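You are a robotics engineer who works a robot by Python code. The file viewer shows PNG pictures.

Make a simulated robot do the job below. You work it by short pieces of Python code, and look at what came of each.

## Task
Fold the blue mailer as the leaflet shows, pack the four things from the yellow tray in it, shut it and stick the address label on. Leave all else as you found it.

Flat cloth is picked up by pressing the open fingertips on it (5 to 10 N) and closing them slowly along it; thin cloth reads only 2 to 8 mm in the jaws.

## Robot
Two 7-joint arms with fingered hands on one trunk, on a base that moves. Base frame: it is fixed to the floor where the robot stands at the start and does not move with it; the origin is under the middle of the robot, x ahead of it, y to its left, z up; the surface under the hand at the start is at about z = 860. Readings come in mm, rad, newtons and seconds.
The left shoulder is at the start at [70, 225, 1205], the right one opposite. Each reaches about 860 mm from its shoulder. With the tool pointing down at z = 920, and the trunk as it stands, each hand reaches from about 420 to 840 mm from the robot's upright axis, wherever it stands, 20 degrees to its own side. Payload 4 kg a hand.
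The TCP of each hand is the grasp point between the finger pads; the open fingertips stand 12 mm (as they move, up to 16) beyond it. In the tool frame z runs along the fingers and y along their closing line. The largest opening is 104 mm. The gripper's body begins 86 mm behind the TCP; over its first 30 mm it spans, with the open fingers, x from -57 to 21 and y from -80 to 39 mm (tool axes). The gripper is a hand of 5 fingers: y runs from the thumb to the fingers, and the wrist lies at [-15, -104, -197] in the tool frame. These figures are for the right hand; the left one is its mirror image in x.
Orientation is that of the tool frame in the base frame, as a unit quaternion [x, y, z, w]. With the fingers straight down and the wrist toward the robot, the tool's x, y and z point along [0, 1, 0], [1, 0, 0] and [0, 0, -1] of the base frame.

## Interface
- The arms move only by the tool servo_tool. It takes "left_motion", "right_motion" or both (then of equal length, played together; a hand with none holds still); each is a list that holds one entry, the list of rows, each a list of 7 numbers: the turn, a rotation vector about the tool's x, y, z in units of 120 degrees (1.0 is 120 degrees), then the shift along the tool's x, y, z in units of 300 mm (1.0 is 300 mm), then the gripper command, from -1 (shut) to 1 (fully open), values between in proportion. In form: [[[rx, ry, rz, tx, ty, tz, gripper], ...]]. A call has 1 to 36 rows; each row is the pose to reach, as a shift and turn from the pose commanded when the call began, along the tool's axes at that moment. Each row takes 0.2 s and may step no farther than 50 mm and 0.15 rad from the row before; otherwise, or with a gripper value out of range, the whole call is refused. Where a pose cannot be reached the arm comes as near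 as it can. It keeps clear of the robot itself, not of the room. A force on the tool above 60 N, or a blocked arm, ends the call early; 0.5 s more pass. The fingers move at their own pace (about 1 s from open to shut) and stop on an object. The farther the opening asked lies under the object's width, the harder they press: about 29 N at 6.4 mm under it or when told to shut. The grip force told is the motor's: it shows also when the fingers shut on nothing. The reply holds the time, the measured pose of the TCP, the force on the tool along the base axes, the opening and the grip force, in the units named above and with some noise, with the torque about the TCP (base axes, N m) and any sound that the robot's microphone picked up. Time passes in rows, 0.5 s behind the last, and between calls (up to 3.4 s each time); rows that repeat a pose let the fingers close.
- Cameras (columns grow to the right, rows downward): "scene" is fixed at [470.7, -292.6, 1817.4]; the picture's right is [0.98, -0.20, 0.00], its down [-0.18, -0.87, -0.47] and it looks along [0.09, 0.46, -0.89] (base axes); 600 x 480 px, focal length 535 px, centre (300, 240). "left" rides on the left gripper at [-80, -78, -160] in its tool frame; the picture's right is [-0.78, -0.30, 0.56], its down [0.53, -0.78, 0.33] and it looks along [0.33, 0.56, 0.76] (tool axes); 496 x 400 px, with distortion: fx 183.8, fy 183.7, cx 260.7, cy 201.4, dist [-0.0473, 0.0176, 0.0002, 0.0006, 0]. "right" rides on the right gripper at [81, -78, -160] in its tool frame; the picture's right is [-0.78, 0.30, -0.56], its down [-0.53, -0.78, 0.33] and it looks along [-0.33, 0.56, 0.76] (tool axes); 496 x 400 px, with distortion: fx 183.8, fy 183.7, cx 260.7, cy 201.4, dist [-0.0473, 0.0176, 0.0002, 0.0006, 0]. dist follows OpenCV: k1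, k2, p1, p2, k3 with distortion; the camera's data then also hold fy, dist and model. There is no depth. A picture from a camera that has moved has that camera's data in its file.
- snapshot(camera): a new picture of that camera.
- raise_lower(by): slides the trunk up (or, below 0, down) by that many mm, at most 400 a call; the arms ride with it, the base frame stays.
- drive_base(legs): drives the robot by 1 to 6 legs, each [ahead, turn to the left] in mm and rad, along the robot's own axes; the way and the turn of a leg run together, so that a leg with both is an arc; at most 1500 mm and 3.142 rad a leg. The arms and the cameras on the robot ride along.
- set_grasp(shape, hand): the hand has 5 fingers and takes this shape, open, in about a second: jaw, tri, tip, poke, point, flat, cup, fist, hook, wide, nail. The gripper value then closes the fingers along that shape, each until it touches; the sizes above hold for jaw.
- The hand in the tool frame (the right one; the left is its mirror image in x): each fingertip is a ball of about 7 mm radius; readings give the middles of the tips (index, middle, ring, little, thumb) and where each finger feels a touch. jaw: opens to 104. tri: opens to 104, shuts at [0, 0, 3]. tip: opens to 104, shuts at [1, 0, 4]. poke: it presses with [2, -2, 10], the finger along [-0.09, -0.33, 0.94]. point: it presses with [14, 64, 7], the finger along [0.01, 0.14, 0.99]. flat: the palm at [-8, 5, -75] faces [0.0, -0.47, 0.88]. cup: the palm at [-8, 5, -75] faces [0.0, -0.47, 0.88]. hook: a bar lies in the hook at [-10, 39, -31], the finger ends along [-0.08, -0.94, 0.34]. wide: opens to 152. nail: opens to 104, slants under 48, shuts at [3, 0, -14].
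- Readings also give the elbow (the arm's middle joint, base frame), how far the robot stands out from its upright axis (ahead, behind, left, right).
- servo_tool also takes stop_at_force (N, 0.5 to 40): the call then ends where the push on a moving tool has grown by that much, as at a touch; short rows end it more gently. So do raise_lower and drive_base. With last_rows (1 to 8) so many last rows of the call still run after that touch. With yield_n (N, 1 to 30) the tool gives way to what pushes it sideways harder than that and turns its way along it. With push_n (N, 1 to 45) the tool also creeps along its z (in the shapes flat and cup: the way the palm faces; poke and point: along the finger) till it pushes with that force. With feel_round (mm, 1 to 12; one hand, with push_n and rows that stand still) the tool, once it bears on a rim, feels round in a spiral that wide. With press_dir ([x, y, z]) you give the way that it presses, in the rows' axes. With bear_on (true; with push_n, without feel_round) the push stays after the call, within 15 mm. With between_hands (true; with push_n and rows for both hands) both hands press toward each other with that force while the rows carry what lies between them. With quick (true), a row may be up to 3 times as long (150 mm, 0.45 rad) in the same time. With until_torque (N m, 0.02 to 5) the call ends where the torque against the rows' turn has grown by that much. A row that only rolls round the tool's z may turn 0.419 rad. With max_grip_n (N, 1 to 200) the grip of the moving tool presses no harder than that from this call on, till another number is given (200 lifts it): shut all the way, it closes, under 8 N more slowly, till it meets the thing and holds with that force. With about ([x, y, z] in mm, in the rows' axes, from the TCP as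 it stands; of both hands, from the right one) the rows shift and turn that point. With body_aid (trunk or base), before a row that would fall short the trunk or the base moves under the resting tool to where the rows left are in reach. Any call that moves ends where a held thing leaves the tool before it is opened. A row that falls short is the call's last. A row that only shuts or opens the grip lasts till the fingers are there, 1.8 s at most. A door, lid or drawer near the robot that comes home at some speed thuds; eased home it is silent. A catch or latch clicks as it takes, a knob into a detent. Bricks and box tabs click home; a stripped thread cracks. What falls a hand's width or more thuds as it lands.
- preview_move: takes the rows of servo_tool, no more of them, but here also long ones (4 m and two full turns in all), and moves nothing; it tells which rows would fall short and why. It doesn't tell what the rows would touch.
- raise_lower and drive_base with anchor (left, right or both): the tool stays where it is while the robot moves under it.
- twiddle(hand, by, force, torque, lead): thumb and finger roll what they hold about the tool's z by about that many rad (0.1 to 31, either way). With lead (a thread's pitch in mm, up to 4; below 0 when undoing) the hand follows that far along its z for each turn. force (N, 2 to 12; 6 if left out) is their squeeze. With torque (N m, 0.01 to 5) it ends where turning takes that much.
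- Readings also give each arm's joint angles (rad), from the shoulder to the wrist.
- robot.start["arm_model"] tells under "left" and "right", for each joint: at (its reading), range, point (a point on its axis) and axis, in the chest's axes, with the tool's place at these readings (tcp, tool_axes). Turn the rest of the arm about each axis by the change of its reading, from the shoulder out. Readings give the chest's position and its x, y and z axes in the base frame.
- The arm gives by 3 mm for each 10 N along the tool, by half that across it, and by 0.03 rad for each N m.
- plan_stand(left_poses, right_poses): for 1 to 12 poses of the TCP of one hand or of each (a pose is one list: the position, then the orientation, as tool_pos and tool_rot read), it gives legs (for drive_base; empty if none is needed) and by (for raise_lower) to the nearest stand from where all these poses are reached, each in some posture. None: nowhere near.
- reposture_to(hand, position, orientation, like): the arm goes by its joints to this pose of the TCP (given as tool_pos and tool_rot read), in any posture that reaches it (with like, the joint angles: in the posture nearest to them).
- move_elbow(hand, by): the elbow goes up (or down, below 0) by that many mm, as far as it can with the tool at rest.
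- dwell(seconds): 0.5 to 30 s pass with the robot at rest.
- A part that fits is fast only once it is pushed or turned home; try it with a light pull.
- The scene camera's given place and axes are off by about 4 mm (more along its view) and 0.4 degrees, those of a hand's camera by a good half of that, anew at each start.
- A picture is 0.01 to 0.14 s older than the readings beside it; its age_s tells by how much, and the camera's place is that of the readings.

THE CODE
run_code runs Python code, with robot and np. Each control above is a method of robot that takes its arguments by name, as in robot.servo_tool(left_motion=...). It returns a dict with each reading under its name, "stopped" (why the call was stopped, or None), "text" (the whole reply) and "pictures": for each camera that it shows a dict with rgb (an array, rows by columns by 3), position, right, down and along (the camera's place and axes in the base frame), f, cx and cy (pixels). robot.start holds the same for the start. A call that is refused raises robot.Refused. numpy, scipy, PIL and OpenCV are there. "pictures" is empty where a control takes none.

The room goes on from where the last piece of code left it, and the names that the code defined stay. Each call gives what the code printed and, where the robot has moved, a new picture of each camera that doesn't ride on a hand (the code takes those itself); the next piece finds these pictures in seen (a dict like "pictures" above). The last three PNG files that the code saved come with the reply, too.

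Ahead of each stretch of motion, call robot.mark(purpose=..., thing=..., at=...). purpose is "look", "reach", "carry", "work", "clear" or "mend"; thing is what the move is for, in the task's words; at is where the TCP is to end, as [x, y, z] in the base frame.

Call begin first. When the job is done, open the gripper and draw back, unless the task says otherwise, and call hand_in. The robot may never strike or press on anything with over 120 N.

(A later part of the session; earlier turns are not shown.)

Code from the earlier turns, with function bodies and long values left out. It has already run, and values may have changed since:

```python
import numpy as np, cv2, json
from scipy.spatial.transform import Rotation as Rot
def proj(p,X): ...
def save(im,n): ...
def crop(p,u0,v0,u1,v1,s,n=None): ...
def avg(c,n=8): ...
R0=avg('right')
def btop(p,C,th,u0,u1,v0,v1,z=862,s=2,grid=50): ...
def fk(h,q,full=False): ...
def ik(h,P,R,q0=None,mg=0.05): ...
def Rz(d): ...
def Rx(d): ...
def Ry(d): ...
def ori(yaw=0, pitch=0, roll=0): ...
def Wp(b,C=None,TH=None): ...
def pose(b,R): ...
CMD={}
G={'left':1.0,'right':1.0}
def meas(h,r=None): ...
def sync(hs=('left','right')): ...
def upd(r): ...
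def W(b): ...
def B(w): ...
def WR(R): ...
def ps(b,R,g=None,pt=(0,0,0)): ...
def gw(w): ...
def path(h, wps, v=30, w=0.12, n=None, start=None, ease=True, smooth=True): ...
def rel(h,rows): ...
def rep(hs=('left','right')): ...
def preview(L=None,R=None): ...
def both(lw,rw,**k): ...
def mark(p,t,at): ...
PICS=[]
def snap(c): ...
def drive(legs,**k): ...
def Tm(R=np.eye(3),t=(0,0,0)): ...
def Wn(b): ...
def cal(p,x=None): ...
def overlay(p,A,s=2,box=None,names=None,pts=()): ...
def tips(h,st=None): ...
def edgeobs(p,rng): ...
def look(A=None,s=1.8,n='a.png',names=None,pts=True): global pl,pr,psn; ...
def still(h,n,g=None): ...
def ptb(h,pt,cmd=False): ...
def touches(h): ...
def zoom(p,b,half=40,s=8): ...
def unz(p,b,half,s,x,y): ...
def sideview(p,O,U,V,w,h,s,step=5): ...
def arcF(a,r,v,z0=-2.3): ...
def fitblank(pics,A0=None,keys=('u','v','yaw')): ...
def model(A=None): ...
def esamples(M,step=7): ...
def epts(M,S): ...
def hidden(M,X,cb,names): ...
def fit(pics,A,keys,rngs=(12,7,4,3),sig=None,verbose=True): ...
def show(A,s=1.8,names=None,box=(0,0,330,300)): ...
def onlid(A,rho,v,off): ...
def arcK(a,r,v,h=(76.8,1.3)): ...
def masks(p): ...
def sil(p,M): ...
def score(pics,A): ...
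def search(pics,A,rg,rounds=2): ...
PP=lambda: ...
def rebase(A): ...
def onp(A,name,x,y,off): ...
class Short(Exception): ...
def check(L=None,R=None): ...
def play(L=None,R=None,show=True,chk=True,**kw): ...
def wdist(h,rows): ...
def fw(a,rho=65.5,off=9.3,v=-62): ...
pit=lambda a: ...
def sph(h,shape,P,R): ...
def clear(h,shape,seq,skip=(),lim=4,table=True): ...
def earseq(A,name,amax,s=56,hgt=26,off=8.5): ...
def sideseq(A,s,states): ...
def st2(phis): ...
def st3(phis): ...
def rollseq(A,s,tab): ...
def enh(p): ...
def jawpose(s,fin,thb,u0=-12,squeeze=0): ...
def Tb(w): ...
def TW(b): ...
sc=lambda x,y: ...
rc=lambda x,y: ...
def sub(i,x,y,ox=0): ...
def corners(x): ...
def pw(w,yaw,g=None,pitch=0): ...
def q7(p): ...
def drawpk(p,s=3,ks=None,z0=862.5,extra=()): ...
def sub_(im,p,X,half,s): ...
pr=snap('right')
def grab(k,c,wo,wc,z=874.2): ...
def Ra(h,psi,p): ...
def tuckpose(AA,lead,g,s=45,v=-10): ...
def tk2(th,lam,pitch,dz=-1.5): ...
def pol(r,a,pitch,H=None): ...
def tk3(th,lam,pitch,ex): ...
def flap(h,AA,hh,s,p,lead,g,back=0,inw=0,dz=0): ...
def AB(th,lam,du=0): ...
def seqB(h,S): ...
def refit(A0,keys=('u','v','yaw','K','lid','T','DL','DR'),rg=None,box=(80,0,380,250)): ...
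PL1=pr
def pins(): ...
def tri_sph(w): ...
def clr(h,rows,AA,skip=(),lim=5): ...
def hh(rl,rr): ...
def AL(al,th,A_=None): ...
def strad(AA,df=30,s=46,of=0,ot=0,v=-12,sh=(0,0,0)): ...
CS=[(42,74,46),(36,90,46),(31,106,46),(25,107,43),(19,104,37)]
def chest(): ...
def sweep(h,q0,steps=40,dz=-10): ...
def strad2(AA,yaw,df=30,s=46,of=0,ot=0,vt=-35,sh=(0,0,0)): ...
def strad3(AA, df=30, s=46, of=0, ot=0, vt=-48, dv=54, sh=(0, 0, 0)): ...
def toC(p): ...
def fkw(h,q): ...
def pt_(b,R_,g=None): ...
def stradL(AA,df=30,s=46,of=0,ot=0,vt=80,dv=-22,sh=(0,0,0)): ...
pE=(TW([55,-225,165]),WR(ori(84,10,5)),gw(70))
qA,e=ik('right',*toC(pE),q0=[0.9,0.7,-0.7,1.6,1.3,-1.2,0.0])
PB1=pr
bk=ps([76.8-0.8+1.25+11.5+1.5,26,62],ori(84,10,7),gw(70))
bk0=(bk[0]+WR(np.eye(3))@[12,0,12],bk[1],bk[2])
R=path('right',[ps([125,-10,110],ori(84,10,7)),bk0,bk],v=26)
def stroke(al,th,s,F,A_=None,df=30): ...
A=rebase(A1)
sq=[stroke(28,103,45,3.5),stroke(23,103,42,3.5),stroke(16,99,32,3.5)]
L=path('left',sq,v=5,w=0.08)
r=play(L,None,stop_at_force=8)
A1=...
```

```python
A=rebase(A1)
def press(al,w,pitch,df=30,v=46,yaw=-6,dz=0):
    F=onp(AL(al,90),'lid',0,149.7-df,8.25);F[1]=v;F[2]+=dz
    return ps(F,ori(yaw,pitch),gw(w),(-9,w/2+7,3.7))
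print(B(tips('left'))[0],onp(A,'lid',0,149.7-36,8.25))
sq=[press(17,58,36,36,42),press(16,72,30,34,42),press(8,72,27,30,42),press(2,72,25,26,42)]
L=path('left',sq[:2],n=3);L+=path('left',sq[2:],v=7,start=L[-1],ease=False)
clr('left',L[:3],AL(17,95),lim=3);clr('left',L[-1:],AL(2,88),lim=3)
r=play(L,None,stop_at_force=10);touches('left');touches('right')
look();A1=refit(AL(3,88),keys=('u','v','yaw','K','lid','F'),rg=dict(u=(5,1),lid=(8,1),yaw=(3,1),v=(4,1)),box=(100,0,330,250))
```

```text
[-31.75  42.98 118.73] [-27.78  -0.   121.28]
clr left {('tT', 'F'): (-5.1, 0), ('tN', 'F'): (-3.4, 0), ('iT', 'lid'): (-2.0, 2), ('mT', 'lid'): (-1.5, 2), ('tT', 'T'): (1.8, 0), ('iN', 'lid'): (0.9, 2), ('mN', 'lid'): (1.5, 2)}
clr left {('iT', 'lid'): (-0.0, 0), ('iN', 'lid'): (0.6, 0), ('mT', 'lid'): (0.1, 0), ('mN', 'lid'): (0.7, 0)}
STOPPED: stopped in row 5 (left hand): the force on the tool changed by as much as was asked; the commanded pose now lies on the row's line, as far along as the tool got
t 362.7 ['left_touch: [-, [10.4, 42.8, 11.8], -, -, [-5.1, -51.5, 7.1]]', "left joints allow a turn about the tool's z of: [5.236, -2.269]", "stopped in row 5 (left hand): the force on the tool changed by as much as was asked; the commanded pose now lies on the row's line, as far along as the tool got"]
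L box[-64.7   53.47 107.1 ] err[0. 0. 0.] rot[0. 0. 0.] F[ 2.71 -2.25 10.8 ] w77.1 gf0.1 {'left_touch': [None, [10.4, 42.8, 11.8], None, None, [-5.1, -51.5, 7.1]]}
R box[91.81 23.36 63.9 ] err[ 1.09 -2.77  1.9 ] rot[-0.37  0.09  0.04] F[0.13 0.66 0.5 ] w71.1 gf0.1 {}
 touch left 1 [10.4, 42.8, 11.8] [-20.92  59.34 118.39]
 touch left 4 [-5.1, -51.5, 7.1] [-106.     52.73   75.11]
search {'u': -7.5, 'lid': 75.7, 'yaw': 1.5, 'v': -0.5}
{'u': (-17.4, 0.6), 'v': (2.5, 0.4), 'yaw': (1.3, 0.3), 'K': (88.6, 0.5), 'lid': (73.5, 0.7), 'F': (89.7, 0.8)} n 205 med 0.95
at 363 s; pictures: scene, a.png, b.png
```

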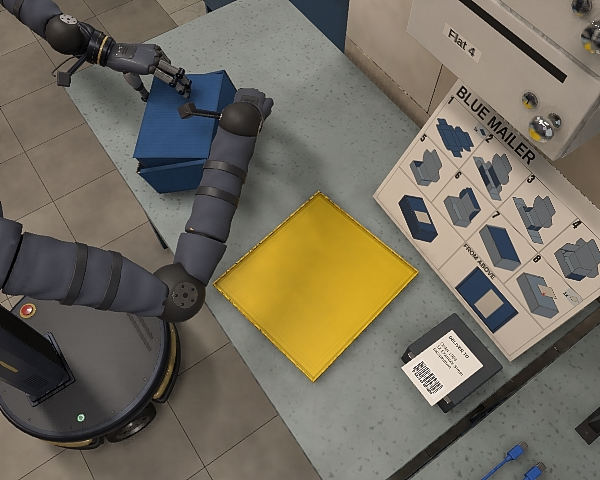

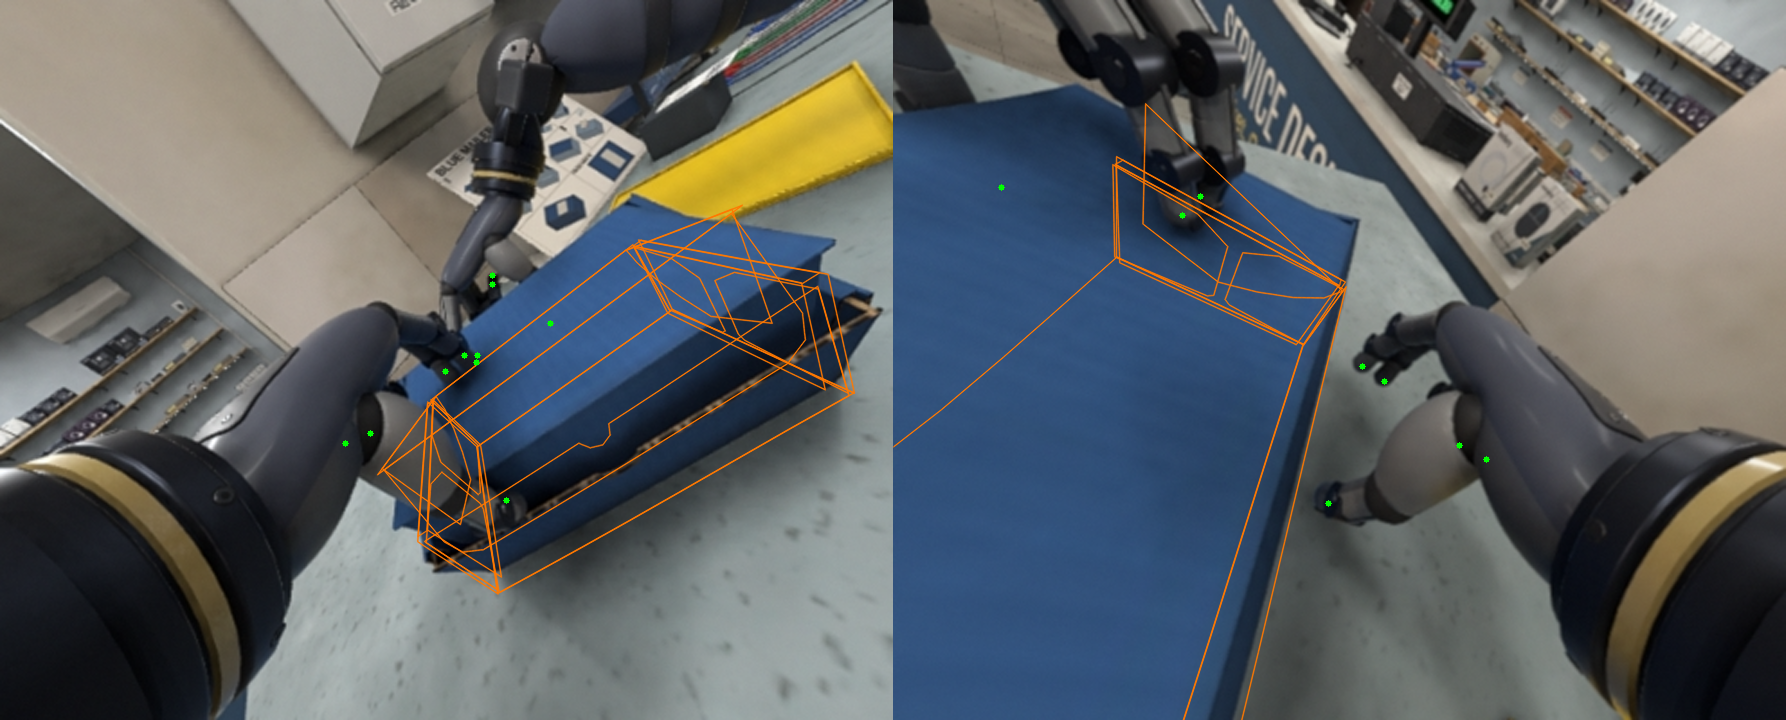

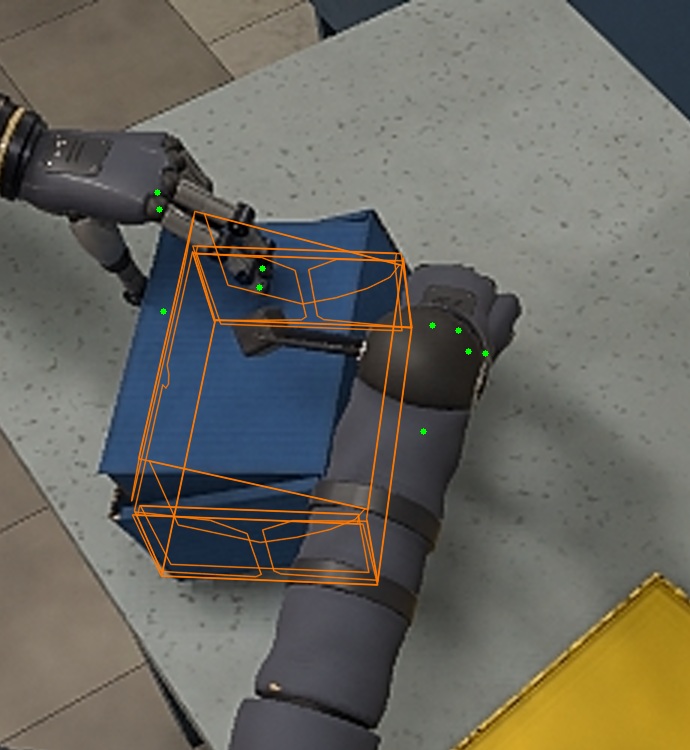

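```python
A0=dict(AL(14,94),pv=-78,tilt=16,u=-5,F=85)
A1=search(PP(),A0,dict(tilt=(8,1),u=(12,1),lid=(8,1),yaw=(5,1),v=(6,1),F=(6,1)),rounds=3)
A1=fit(PP(),A1,['u','v','yaw','tilt','K','lid','F','T'],rngs=(8,6,4,3));show(A1,box=(100,0,330,250))
print(B(tips('left')).round(1));M=model(A1);print(M['F'][1].round(),M['lid'][1].round(),M['base'][1].round())
```

```text
search {'tilt': 18.5, 'u': -3.5, 'lid': 76.7, 'yaw': 1.0, 'v': 1.2, 'F': 88.0}
{'u': (-0.3, 0.1), 'v': (0.7, 0.2), 'yaw': (0.2, 0.1), 'tilt': (18.2, 0.1), 'K': (91.7, 0.2), 'lid': (73.7, 0.2), 'F': (79.0, 0.3), 'T': (91.1, 2.5)} n 635 med 0.9
[[ -25.    41.   126.3]
 [ -25.9   57.9  126.2]
 [ -96.3   82.2  152.2]
 [ -99.3   93.3  156.8]
 [-105.7   55.6   80.3]]
[[ -77. -116.    2.]
 [ -78.  117.    1.]
 [-115.  117.   67.]
 [-114.    9.   67.]
 [-111.    6.   61.]
 [-110.    0.   59.]
 [-111.   -6.   61.]
 [-114.   -9.   67.]
 [-114. -116.   68.]] [[  42.  110.  122.]
 [  43. -108.  122.]
 [-107. -109.  113.]
 [-108.  109.  112.]] [[ -77. -119.    2.]
 [  69. -118.   50.]
 [  68.  120.   49.]
 [ -78.  119.    1.]]
at 363 s; pictures: a.png, b.png
```

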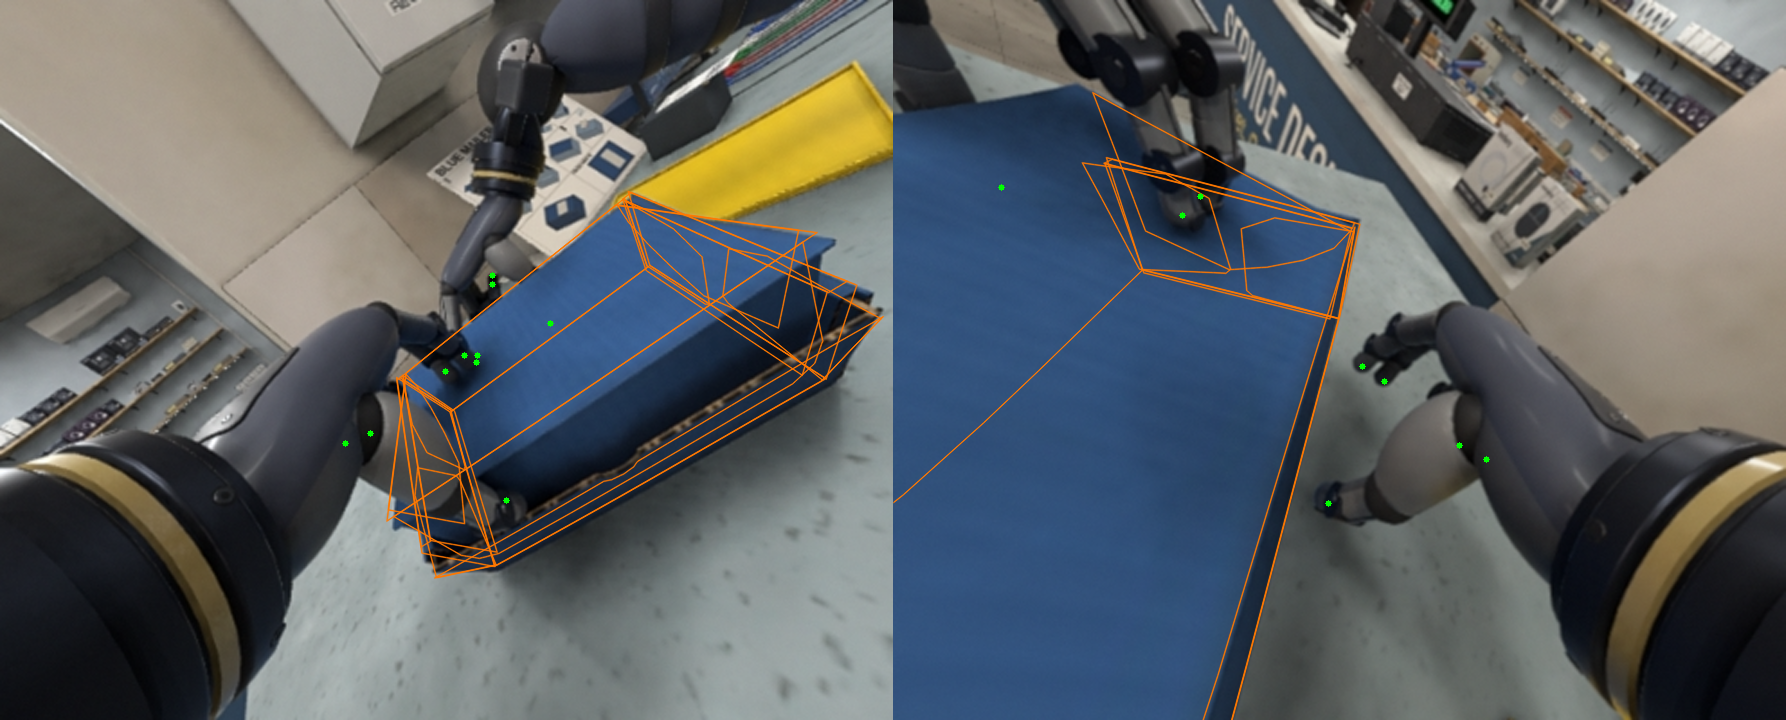

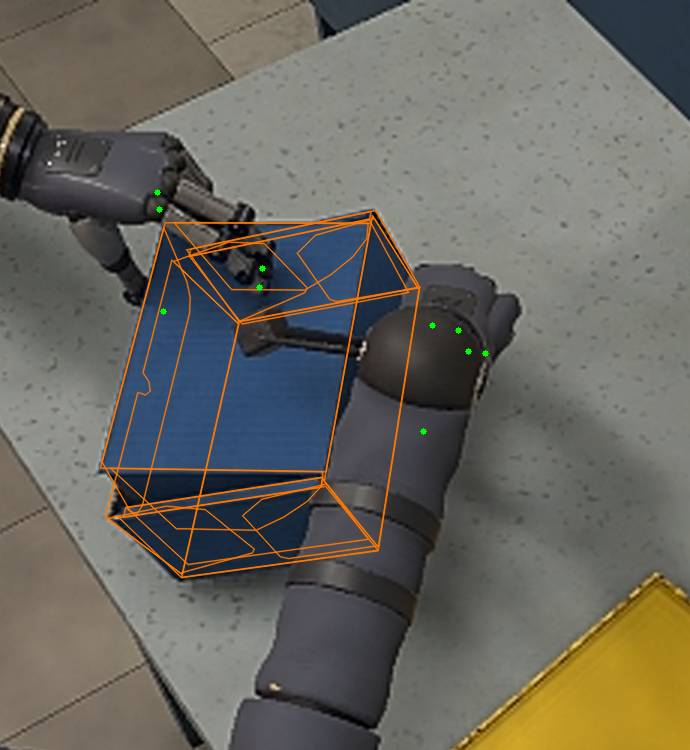

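```python
def thumbpose(u,z,pitch,w,v=55.6,yaw=-6): return ps([u,v,z],ori(yaw,pitch),gw(w),(0,-w/2-7,2.5))
sq=[thumbpose(-95,84.5,25,73),thumbpose(-83,88,19,70),thumbpose(-86,93,16,70),thumbpose(-108,94,13,74)]
for p in sq: print(B(p[0]+p[1]@[-9,(p[2]+1)*26+7,3.7]).round(1))
mark('mend','set the tipped mailer flat again',sq[-1][0])
L=path('left',sq[:2],v=3.5,w=0.04,ease=False);L+=path('left',sq[2:],v=8,w=0.06,start=L[-1],ease=False);print(len(L))
r=play(L,None);touches('left');touches('right')
look();A1=refit(dict(AL(14,94),tilt=0),keys=('u','v','yaw','K','lid','F'),rg=dict(u=(8,1),lid=(8,1),yaw=(3,1),v=(4,1)),box=(100,0,330,250))
```

```text
[-17.   38.4 120.2]
[ -4.6  38.3 114.2]
[ -6.3  38.2 115. ]
[-23.4  37.7 112.6]
10
STOPPED: stopped in row 3 (left hand): the held thing left the tool; the commanded pose is now the measured one
t 363.8 ['left_touch: [-, [10.6, 45.5, 11.8], -, -, [-3.8, -48.2, 6.8]]', "left joints allow a turn about the tool's z of: [5.411, -2.269]", 'stopped in row 3 (left hand): the held thing left the tool; the commanded pose is now the measured one']
L box[-62.    53.82 105.6 ] err[0. 0. 0.] rot[0. 0. 0.] F[ 1.08 -1.98  6.7 ] w74.8 gf0.0 {'left_touch': [None, [10.6, 45.5, 11.8], None, None, [-3.8, -48.2, 6.8]]}
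R box[89.45 26.22 64.  ] err[-1.28  0.1   2.  ] rot[-0.28 -0.04  0.04] F[-0.34  0.11  0.  ] w71.1 gf0.1 {}
 touch left 1 [10.6, 45.5, 11.8] [-15.2   59.57 115.52]
 touch left 4 [-3.8, -48.2, 6.8] [-102.15   54.12   77.83]
search {'u': -12.0, 'lid': 68.2, 'yaw': 3.0, 'v': 0.5}
{'u': (-10.9, 0.6), 'v': (1.5, 0.3), 'yaw': (0.7, 0.2), 'K': (92.9, 0.5), 'lid': (65.3, 0.5), 'F': (75.7, 0.5)} n 262 med 0.84
at 364 s; pictures: scene, a.png, b.png
```

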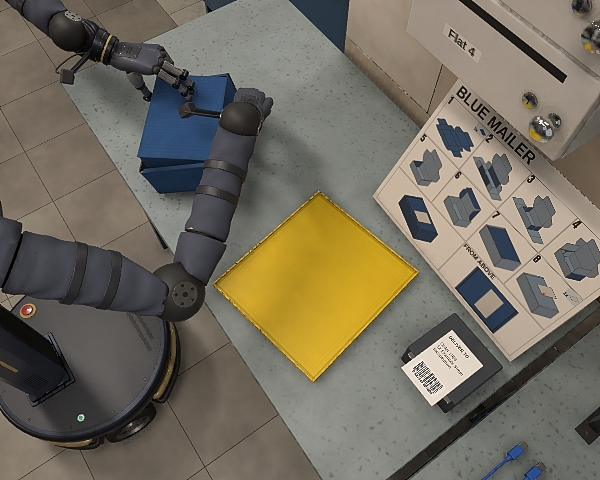

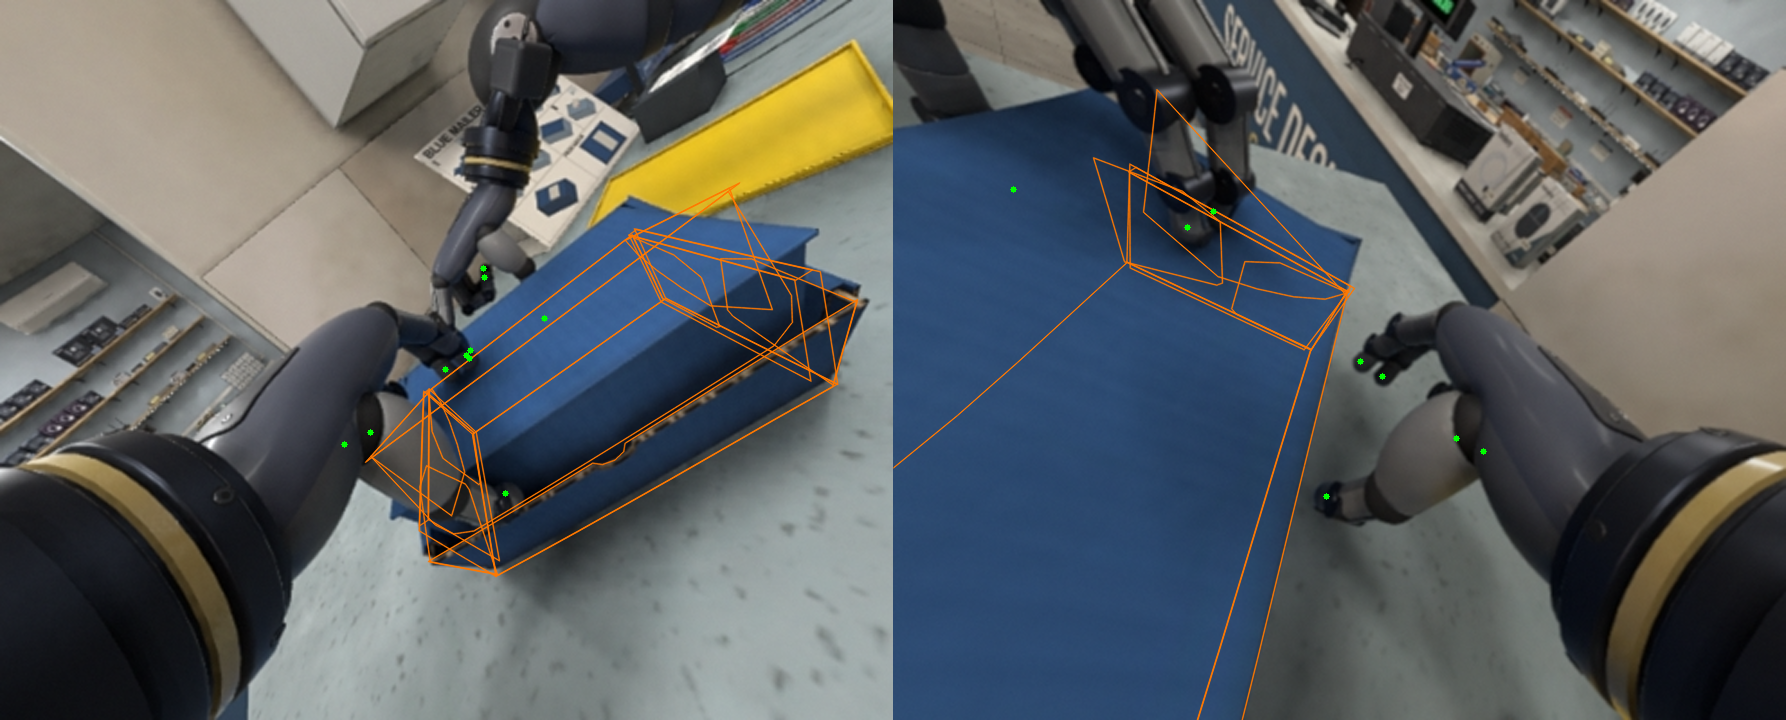

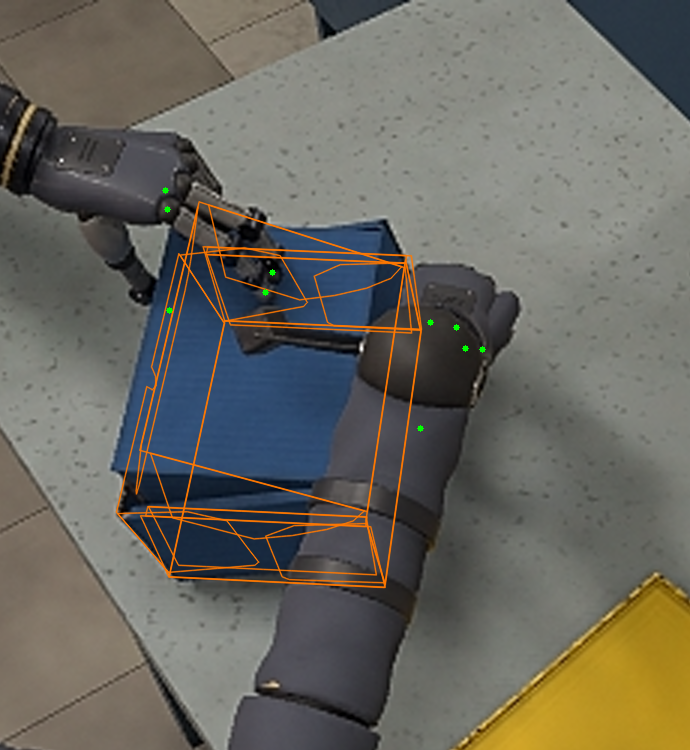

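```python
print(B(tips('left')).round(1))
sq=[thumbpose(-92,86.5,22,78),thumbpose(-83,89,17,78),thumbpose(-86,94,14,78),thumbpose(-110,95,12,78)]
for p in sq: print(B(p[0]+p[1]@[-9,(p[2]+1)*26+7,3.7]).round(1))
L=path('left',sq[:2],v=4,w=0.04,ease=False);L+=path('left',sq[2:],v=8,w=0.06,start=L[-1],ease=False);L=[(a,b_,gw(78)) for a,b_,_ in L];print(len(L))
r=play(L,None);touches('left');touches('right')
look();A1=refit(dict(AL(14,94),tilt=0),keys=('u','v','yaw','K','lid','F'),rg=dict(u=(8,1),lid=(8,1),yaw=(3,1),v=(4,1)),box=(100,0,330,250))
```

```text
[[ -22.2   40.6  121.9]
 [ -19.9   58.7  122. ]
 [ -90.9   82.6  152.4]
 [ -93.7   94.5  157.3]
 [-100.9   55.6   81.9]]
[ -7.7  37.7 119.9]
[  3.9  37.4 114.8]
[  2.1  37.3 115.1]
[-21.2  37.2 113. ]
10
t 366.3 ['left_touch: [[-9.0, 43.9, 8.7], [3.7, 48.9, 11.9], -, -, -]', "left joints allow a turn about the tool's z of: [0.349, -2.269]"]
L box[-64.85  50.31 103.9 ] err[ 0.91 -0.64 -3.11] rot[-0.26 -0.13 -0.01] F[1.16 0.33 3.2 ] w77.6 gf0.0 {'left_touch': [[-9.0, 43.9, 8.7], [3.7, 48.9, 11.9], None, None, None]}
R box[90.42 25.35 63.8 ] err[-0.31 -0.77  1.8 ] rot[-0.26  0.07  0.05] F[-0.47  0.18  0.  ] w71.1 gf0.1 {}
 touch left 0 [-9.0, 43.9, 8.7] [-21.3   36.67 104.74]
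 touch left 1 [3.7, 48.9, 11.9] [-14.43  48.72 102.65]
search {'u': -5.0, 'lid': 75.7, 'yaw': 2.0, 'v': 0.5}
{'u': (-6.8, 0.2), 'v': (0.7, 0.2), 'yaw': (0.9, 0.1), 'K': (89.7, 0.2), 'lid': (75.5, 0.2), 'F': (84.4, 0.4)} n 526 med 0.44
at 366 s; pictures: scene, a.png, b.png
```

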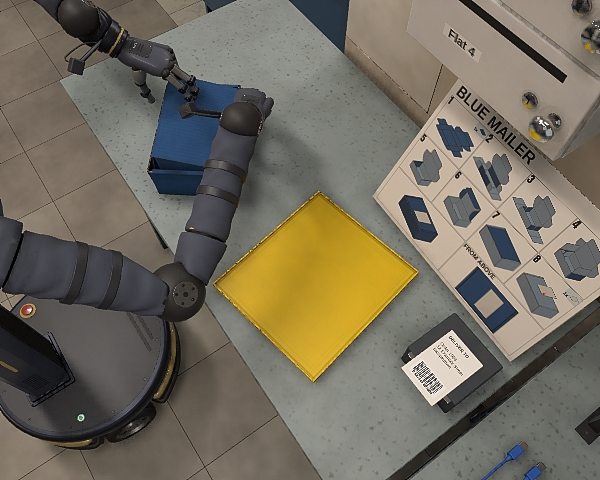

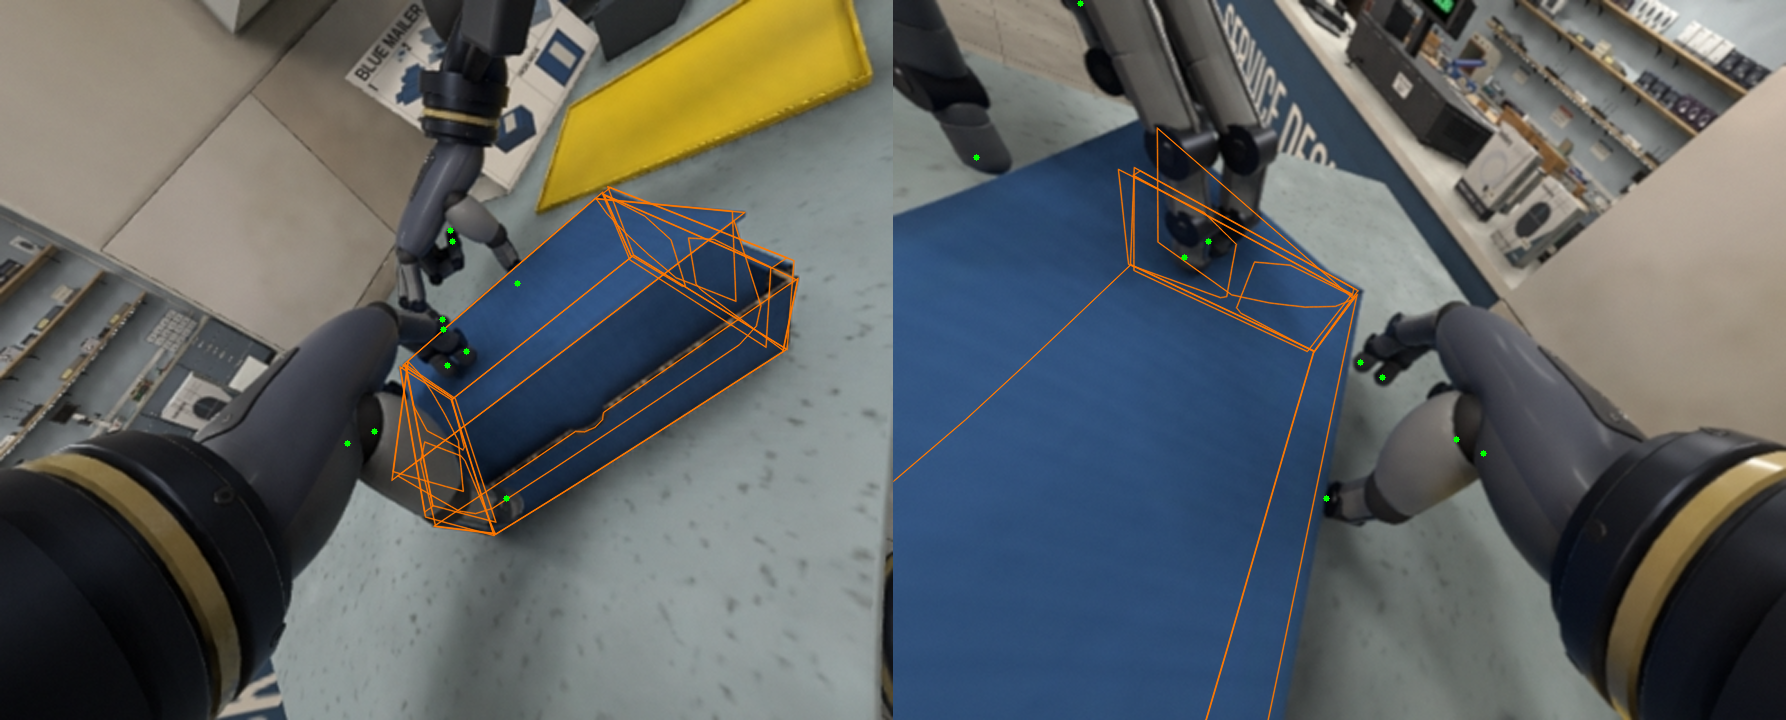

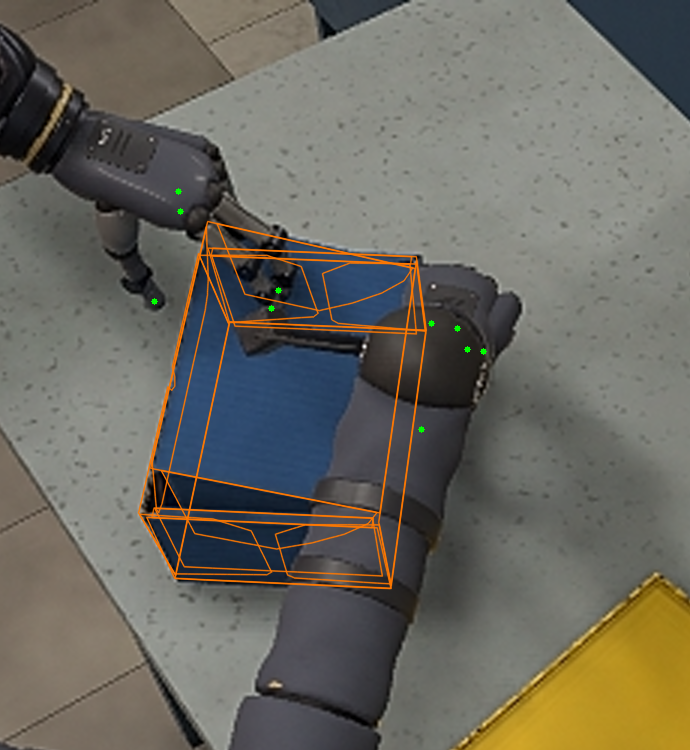

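```python
A1['tilt']=0;A=rebase(A1);print(B(tips('left')).round(1))
sq=[press(12,78,12,50,38),press(6,78,12,44,38),press(-1,78,12,40,38,dz=1)]
L=path('left',sq,v=3.5,ease=False);L=[(a,b_,gw(78)) for a,b_,_ in L];clr('left',L[-1:],AL(-1,88),lim=10);print(len(L))
mark('work','shut the lid',sq[-1][0])
r=play(L,None,stop_at_force=7);touches('left');touches('right')
look();A1=refit(dict(AL(1,88),tilt=0),keys=('u','v','yaw','K','lid','F'),rg=dict(u=(8,1),lid=(8,1),yaw=(3,1),v=(4,1)),box=(100,0,330,250))
save(np.hstack([cv2.resize(enh(p)['rgb'],None,fx=1.8,fy=1.8,interpolation=cv2.INTER_CUBIC) for p in (pl,pr)]),'c.png')
```

```text
[[ -11.7   36.   110.8]
 [  -9.3   53.3  110. ]
 [ -72.2   77.4  156.9]
 [ -73.8   88.9  163.1]
 [-102.1   55.5   90.9]]
clr left {('iT', 'lid'): (1.0, 0), ('iN', 'lid'): (0.1, 0), ('mT', 'lid'): (1.0, 0), ('mN', 'lid'): (0.0, 0)}
10
t 368.6 ['left_touch: [-, [10.8, 48.1, 12.3], -, -, -]', "left joints allow a turn about the tool's z of: [0.524, -2.269]"]
L box[-75.91  53.1   78.3 ] err[ 1.24  1.36 -1.34] rot[-0.32 -0.13  0.03] F[1.06 0.28 5.8 ] w76.5 gf0.0 {'left_touch': [None, [10.8, 48.1, 12.3], None, None, None]}
R box[97.27 23.07 64.1 ] err[-0.61 -0.84  2.1 ] rot[-0.17 -0.06  0.04] F[-0.87 -0.23 -0.5 ] w71.1 gf0.1 {}
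 touch left 1 [10.8, 48.1, 12.3] [-25.43  58.59  76.52]
search {'u': 3.0, 'lid': 89.3, 'yaw': 0.5, 'v': -0.5}
{'u': (-0.8, 0.3), 'v': (0.6, 0.2), 'yaw': (-0.1, 0.1), 'K': (90.0, 0.2), 'lid': (92.0, 0.2), 'F': (87.9, 0.3)} n 639 med 0.81
at 369 s; pictures: scene, a.png, b.png, c.png
```

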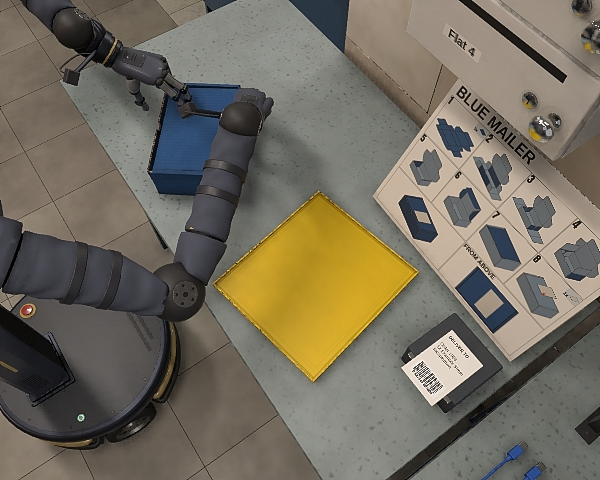

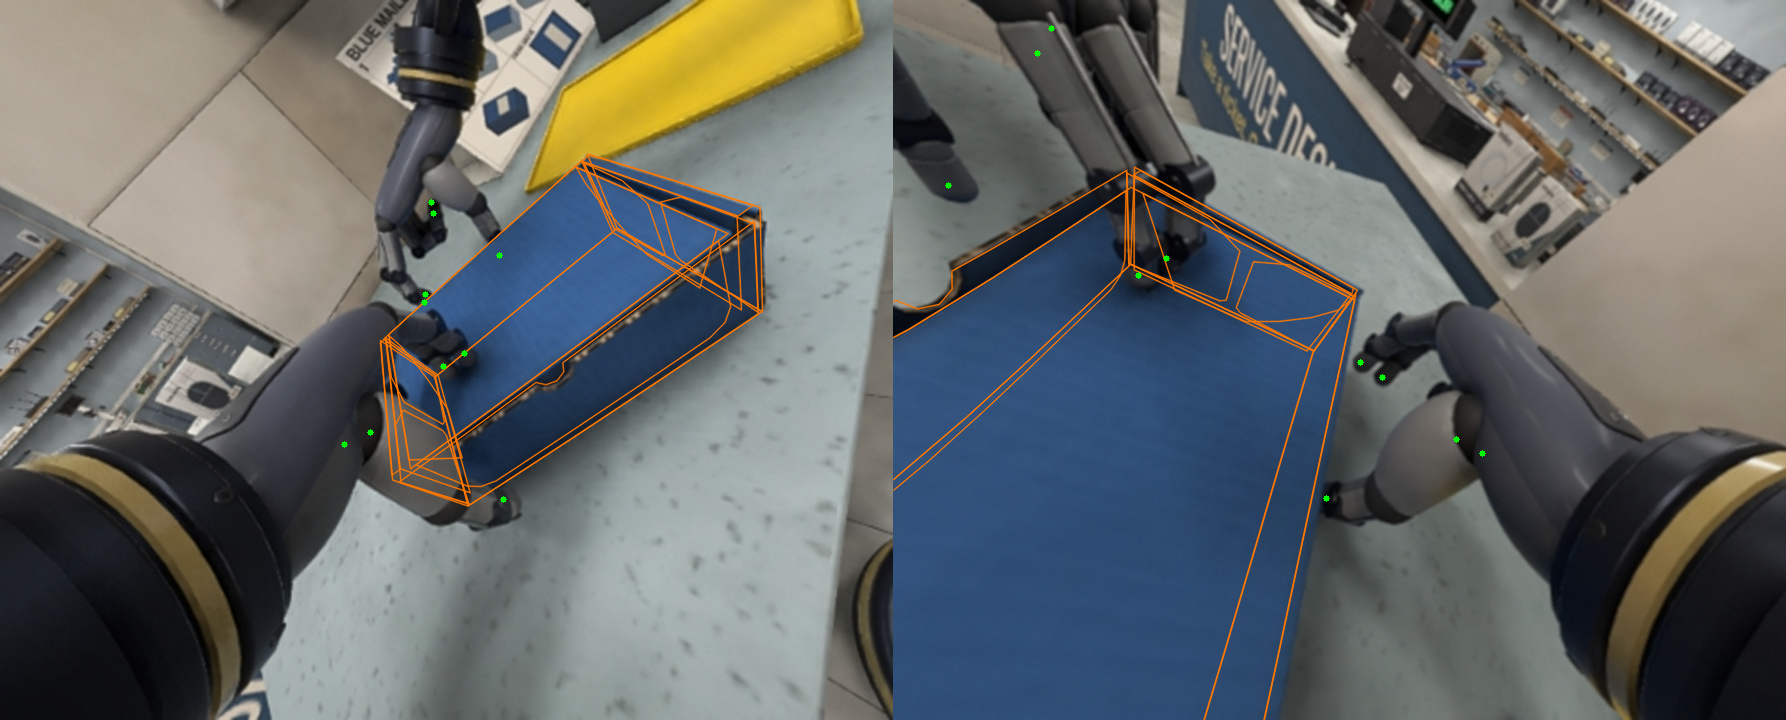

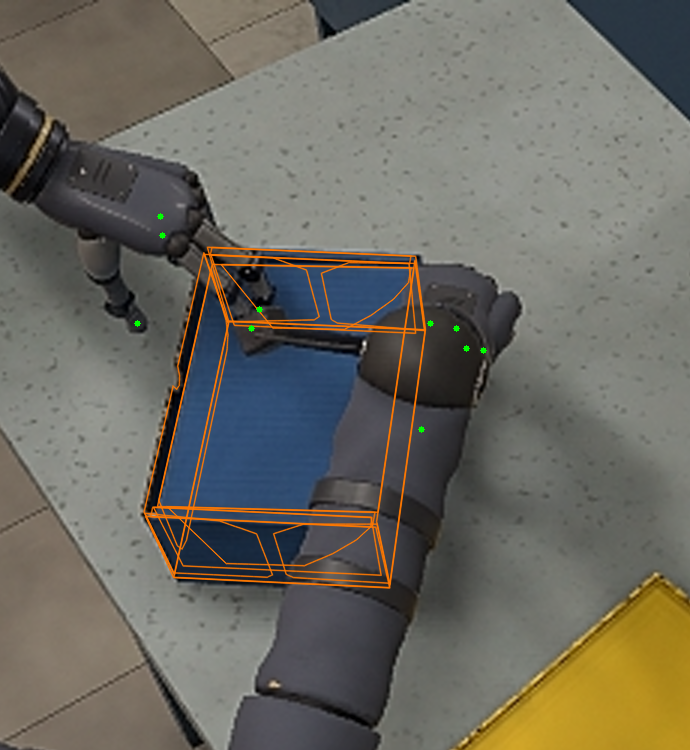

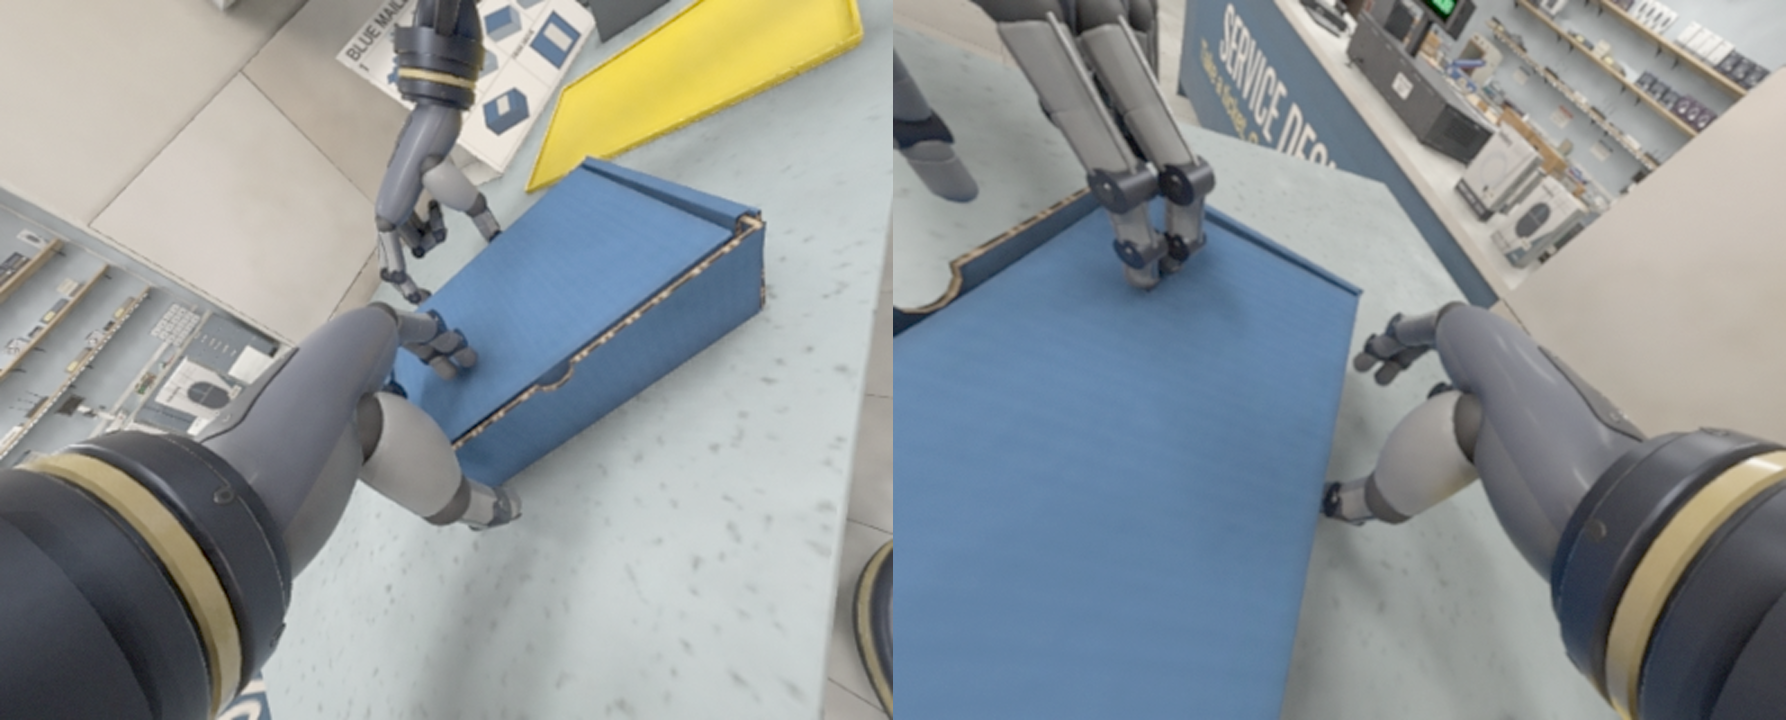

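```python
A=rebase(A1);A['F']=85
Xl=TW([60,-710,65]);cand=[]
for i,p in enumerate(PICS):
    if p.get('cam') in ('left','right'):
        q=cal(p);uv=proj(q,Xl)[0];d=Xl-q['position']
        if d@q['along']>0.4*np.linalg.norm(d) and 15<uv[0]<480 and 15<uv[1]<385 and np.linalg.norm(d)<680: cand.append((i,p['cam'],Tb(q['position']).round().tolist(),uv.round().tolist(),int(np.linalg.norm(d))))
for c_ in cand: print(c_)
idx=lambda p:[i for i,q in enumerate(PICS) if q is p]
print(idx(PL1),idx(PB1))
def zz(p,X,half,s,e=True):
    uv=proj(cal(p),X)[0];x0,y0=int(round(uv[0]))-half,int(round(uv[1]))-half
    im=cv2.copyMakeBorder((enh(p) if e else p)['rgb'],200,200,200,200,cv2.BORDER_CONSTANT)[y0+200:y0+200+2*half,x0+200:x0+200+2*half]
    return cv2.resize(im,None,fx=s,fy=s,interpolation=cv2.INTER_CUBIC),(x0,y0,s)
z1,o1=zz(psn,TW([70,-712,65]),60,7);z2,o2=zz(PL1,TW([70,-712,50]),60,7);z3,o3=zz(PB1,TW([70,-712,50]),60,7);z4,o4=zz(R0,TW([70,-712,50]),60,7)
save(np.hstack([z1,z2]),'a.png');save(np.hstack([z3,z4]),'b.png');PS1=psn
```

```text
(2, 'right', [-62.0, -462.0, 395.0], [268.0, 220.0], 430)
(4, 'left', [-124.0, -277.0, 330.0], [197.0, 180.0], 540)
(5, 'right', [-290.0, -430.0, 331.0], [288.0, 132.0], 521)
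(133, 'right', [-479.0, -326.0, -26.0], [468.0, 300.0], 668)
(154, 'right', [-92.0, -372.0, 237.0], [379.0, 281.0], 408)
(156, 'right', [-91.0, -374.0, 175.0], [420.0, 278.0], 384)
(167, 'right', [-199.0, -359.0, 200.0], [424.0, 299.0], 456)
(206, 'right', [-99.0, -181.0, 333.0], [399.0, 103.0], 614)
(209, 'right', [-109.0, -179.0, 342.0], [354.0, 40.0], 622)
(212, 'right', [-166.0, -166.0, 300.0], [335.0, 49.0], 633)
(215, 'right', [-215.0, -167.0, 231.0], [341.0, 55.0], 630)
(227, 'right', [-147.0, -301.0, 420.0], [327.0, 370.0], 579)
[206] [227]
at 369 s; pictures: a.png, b.png
```

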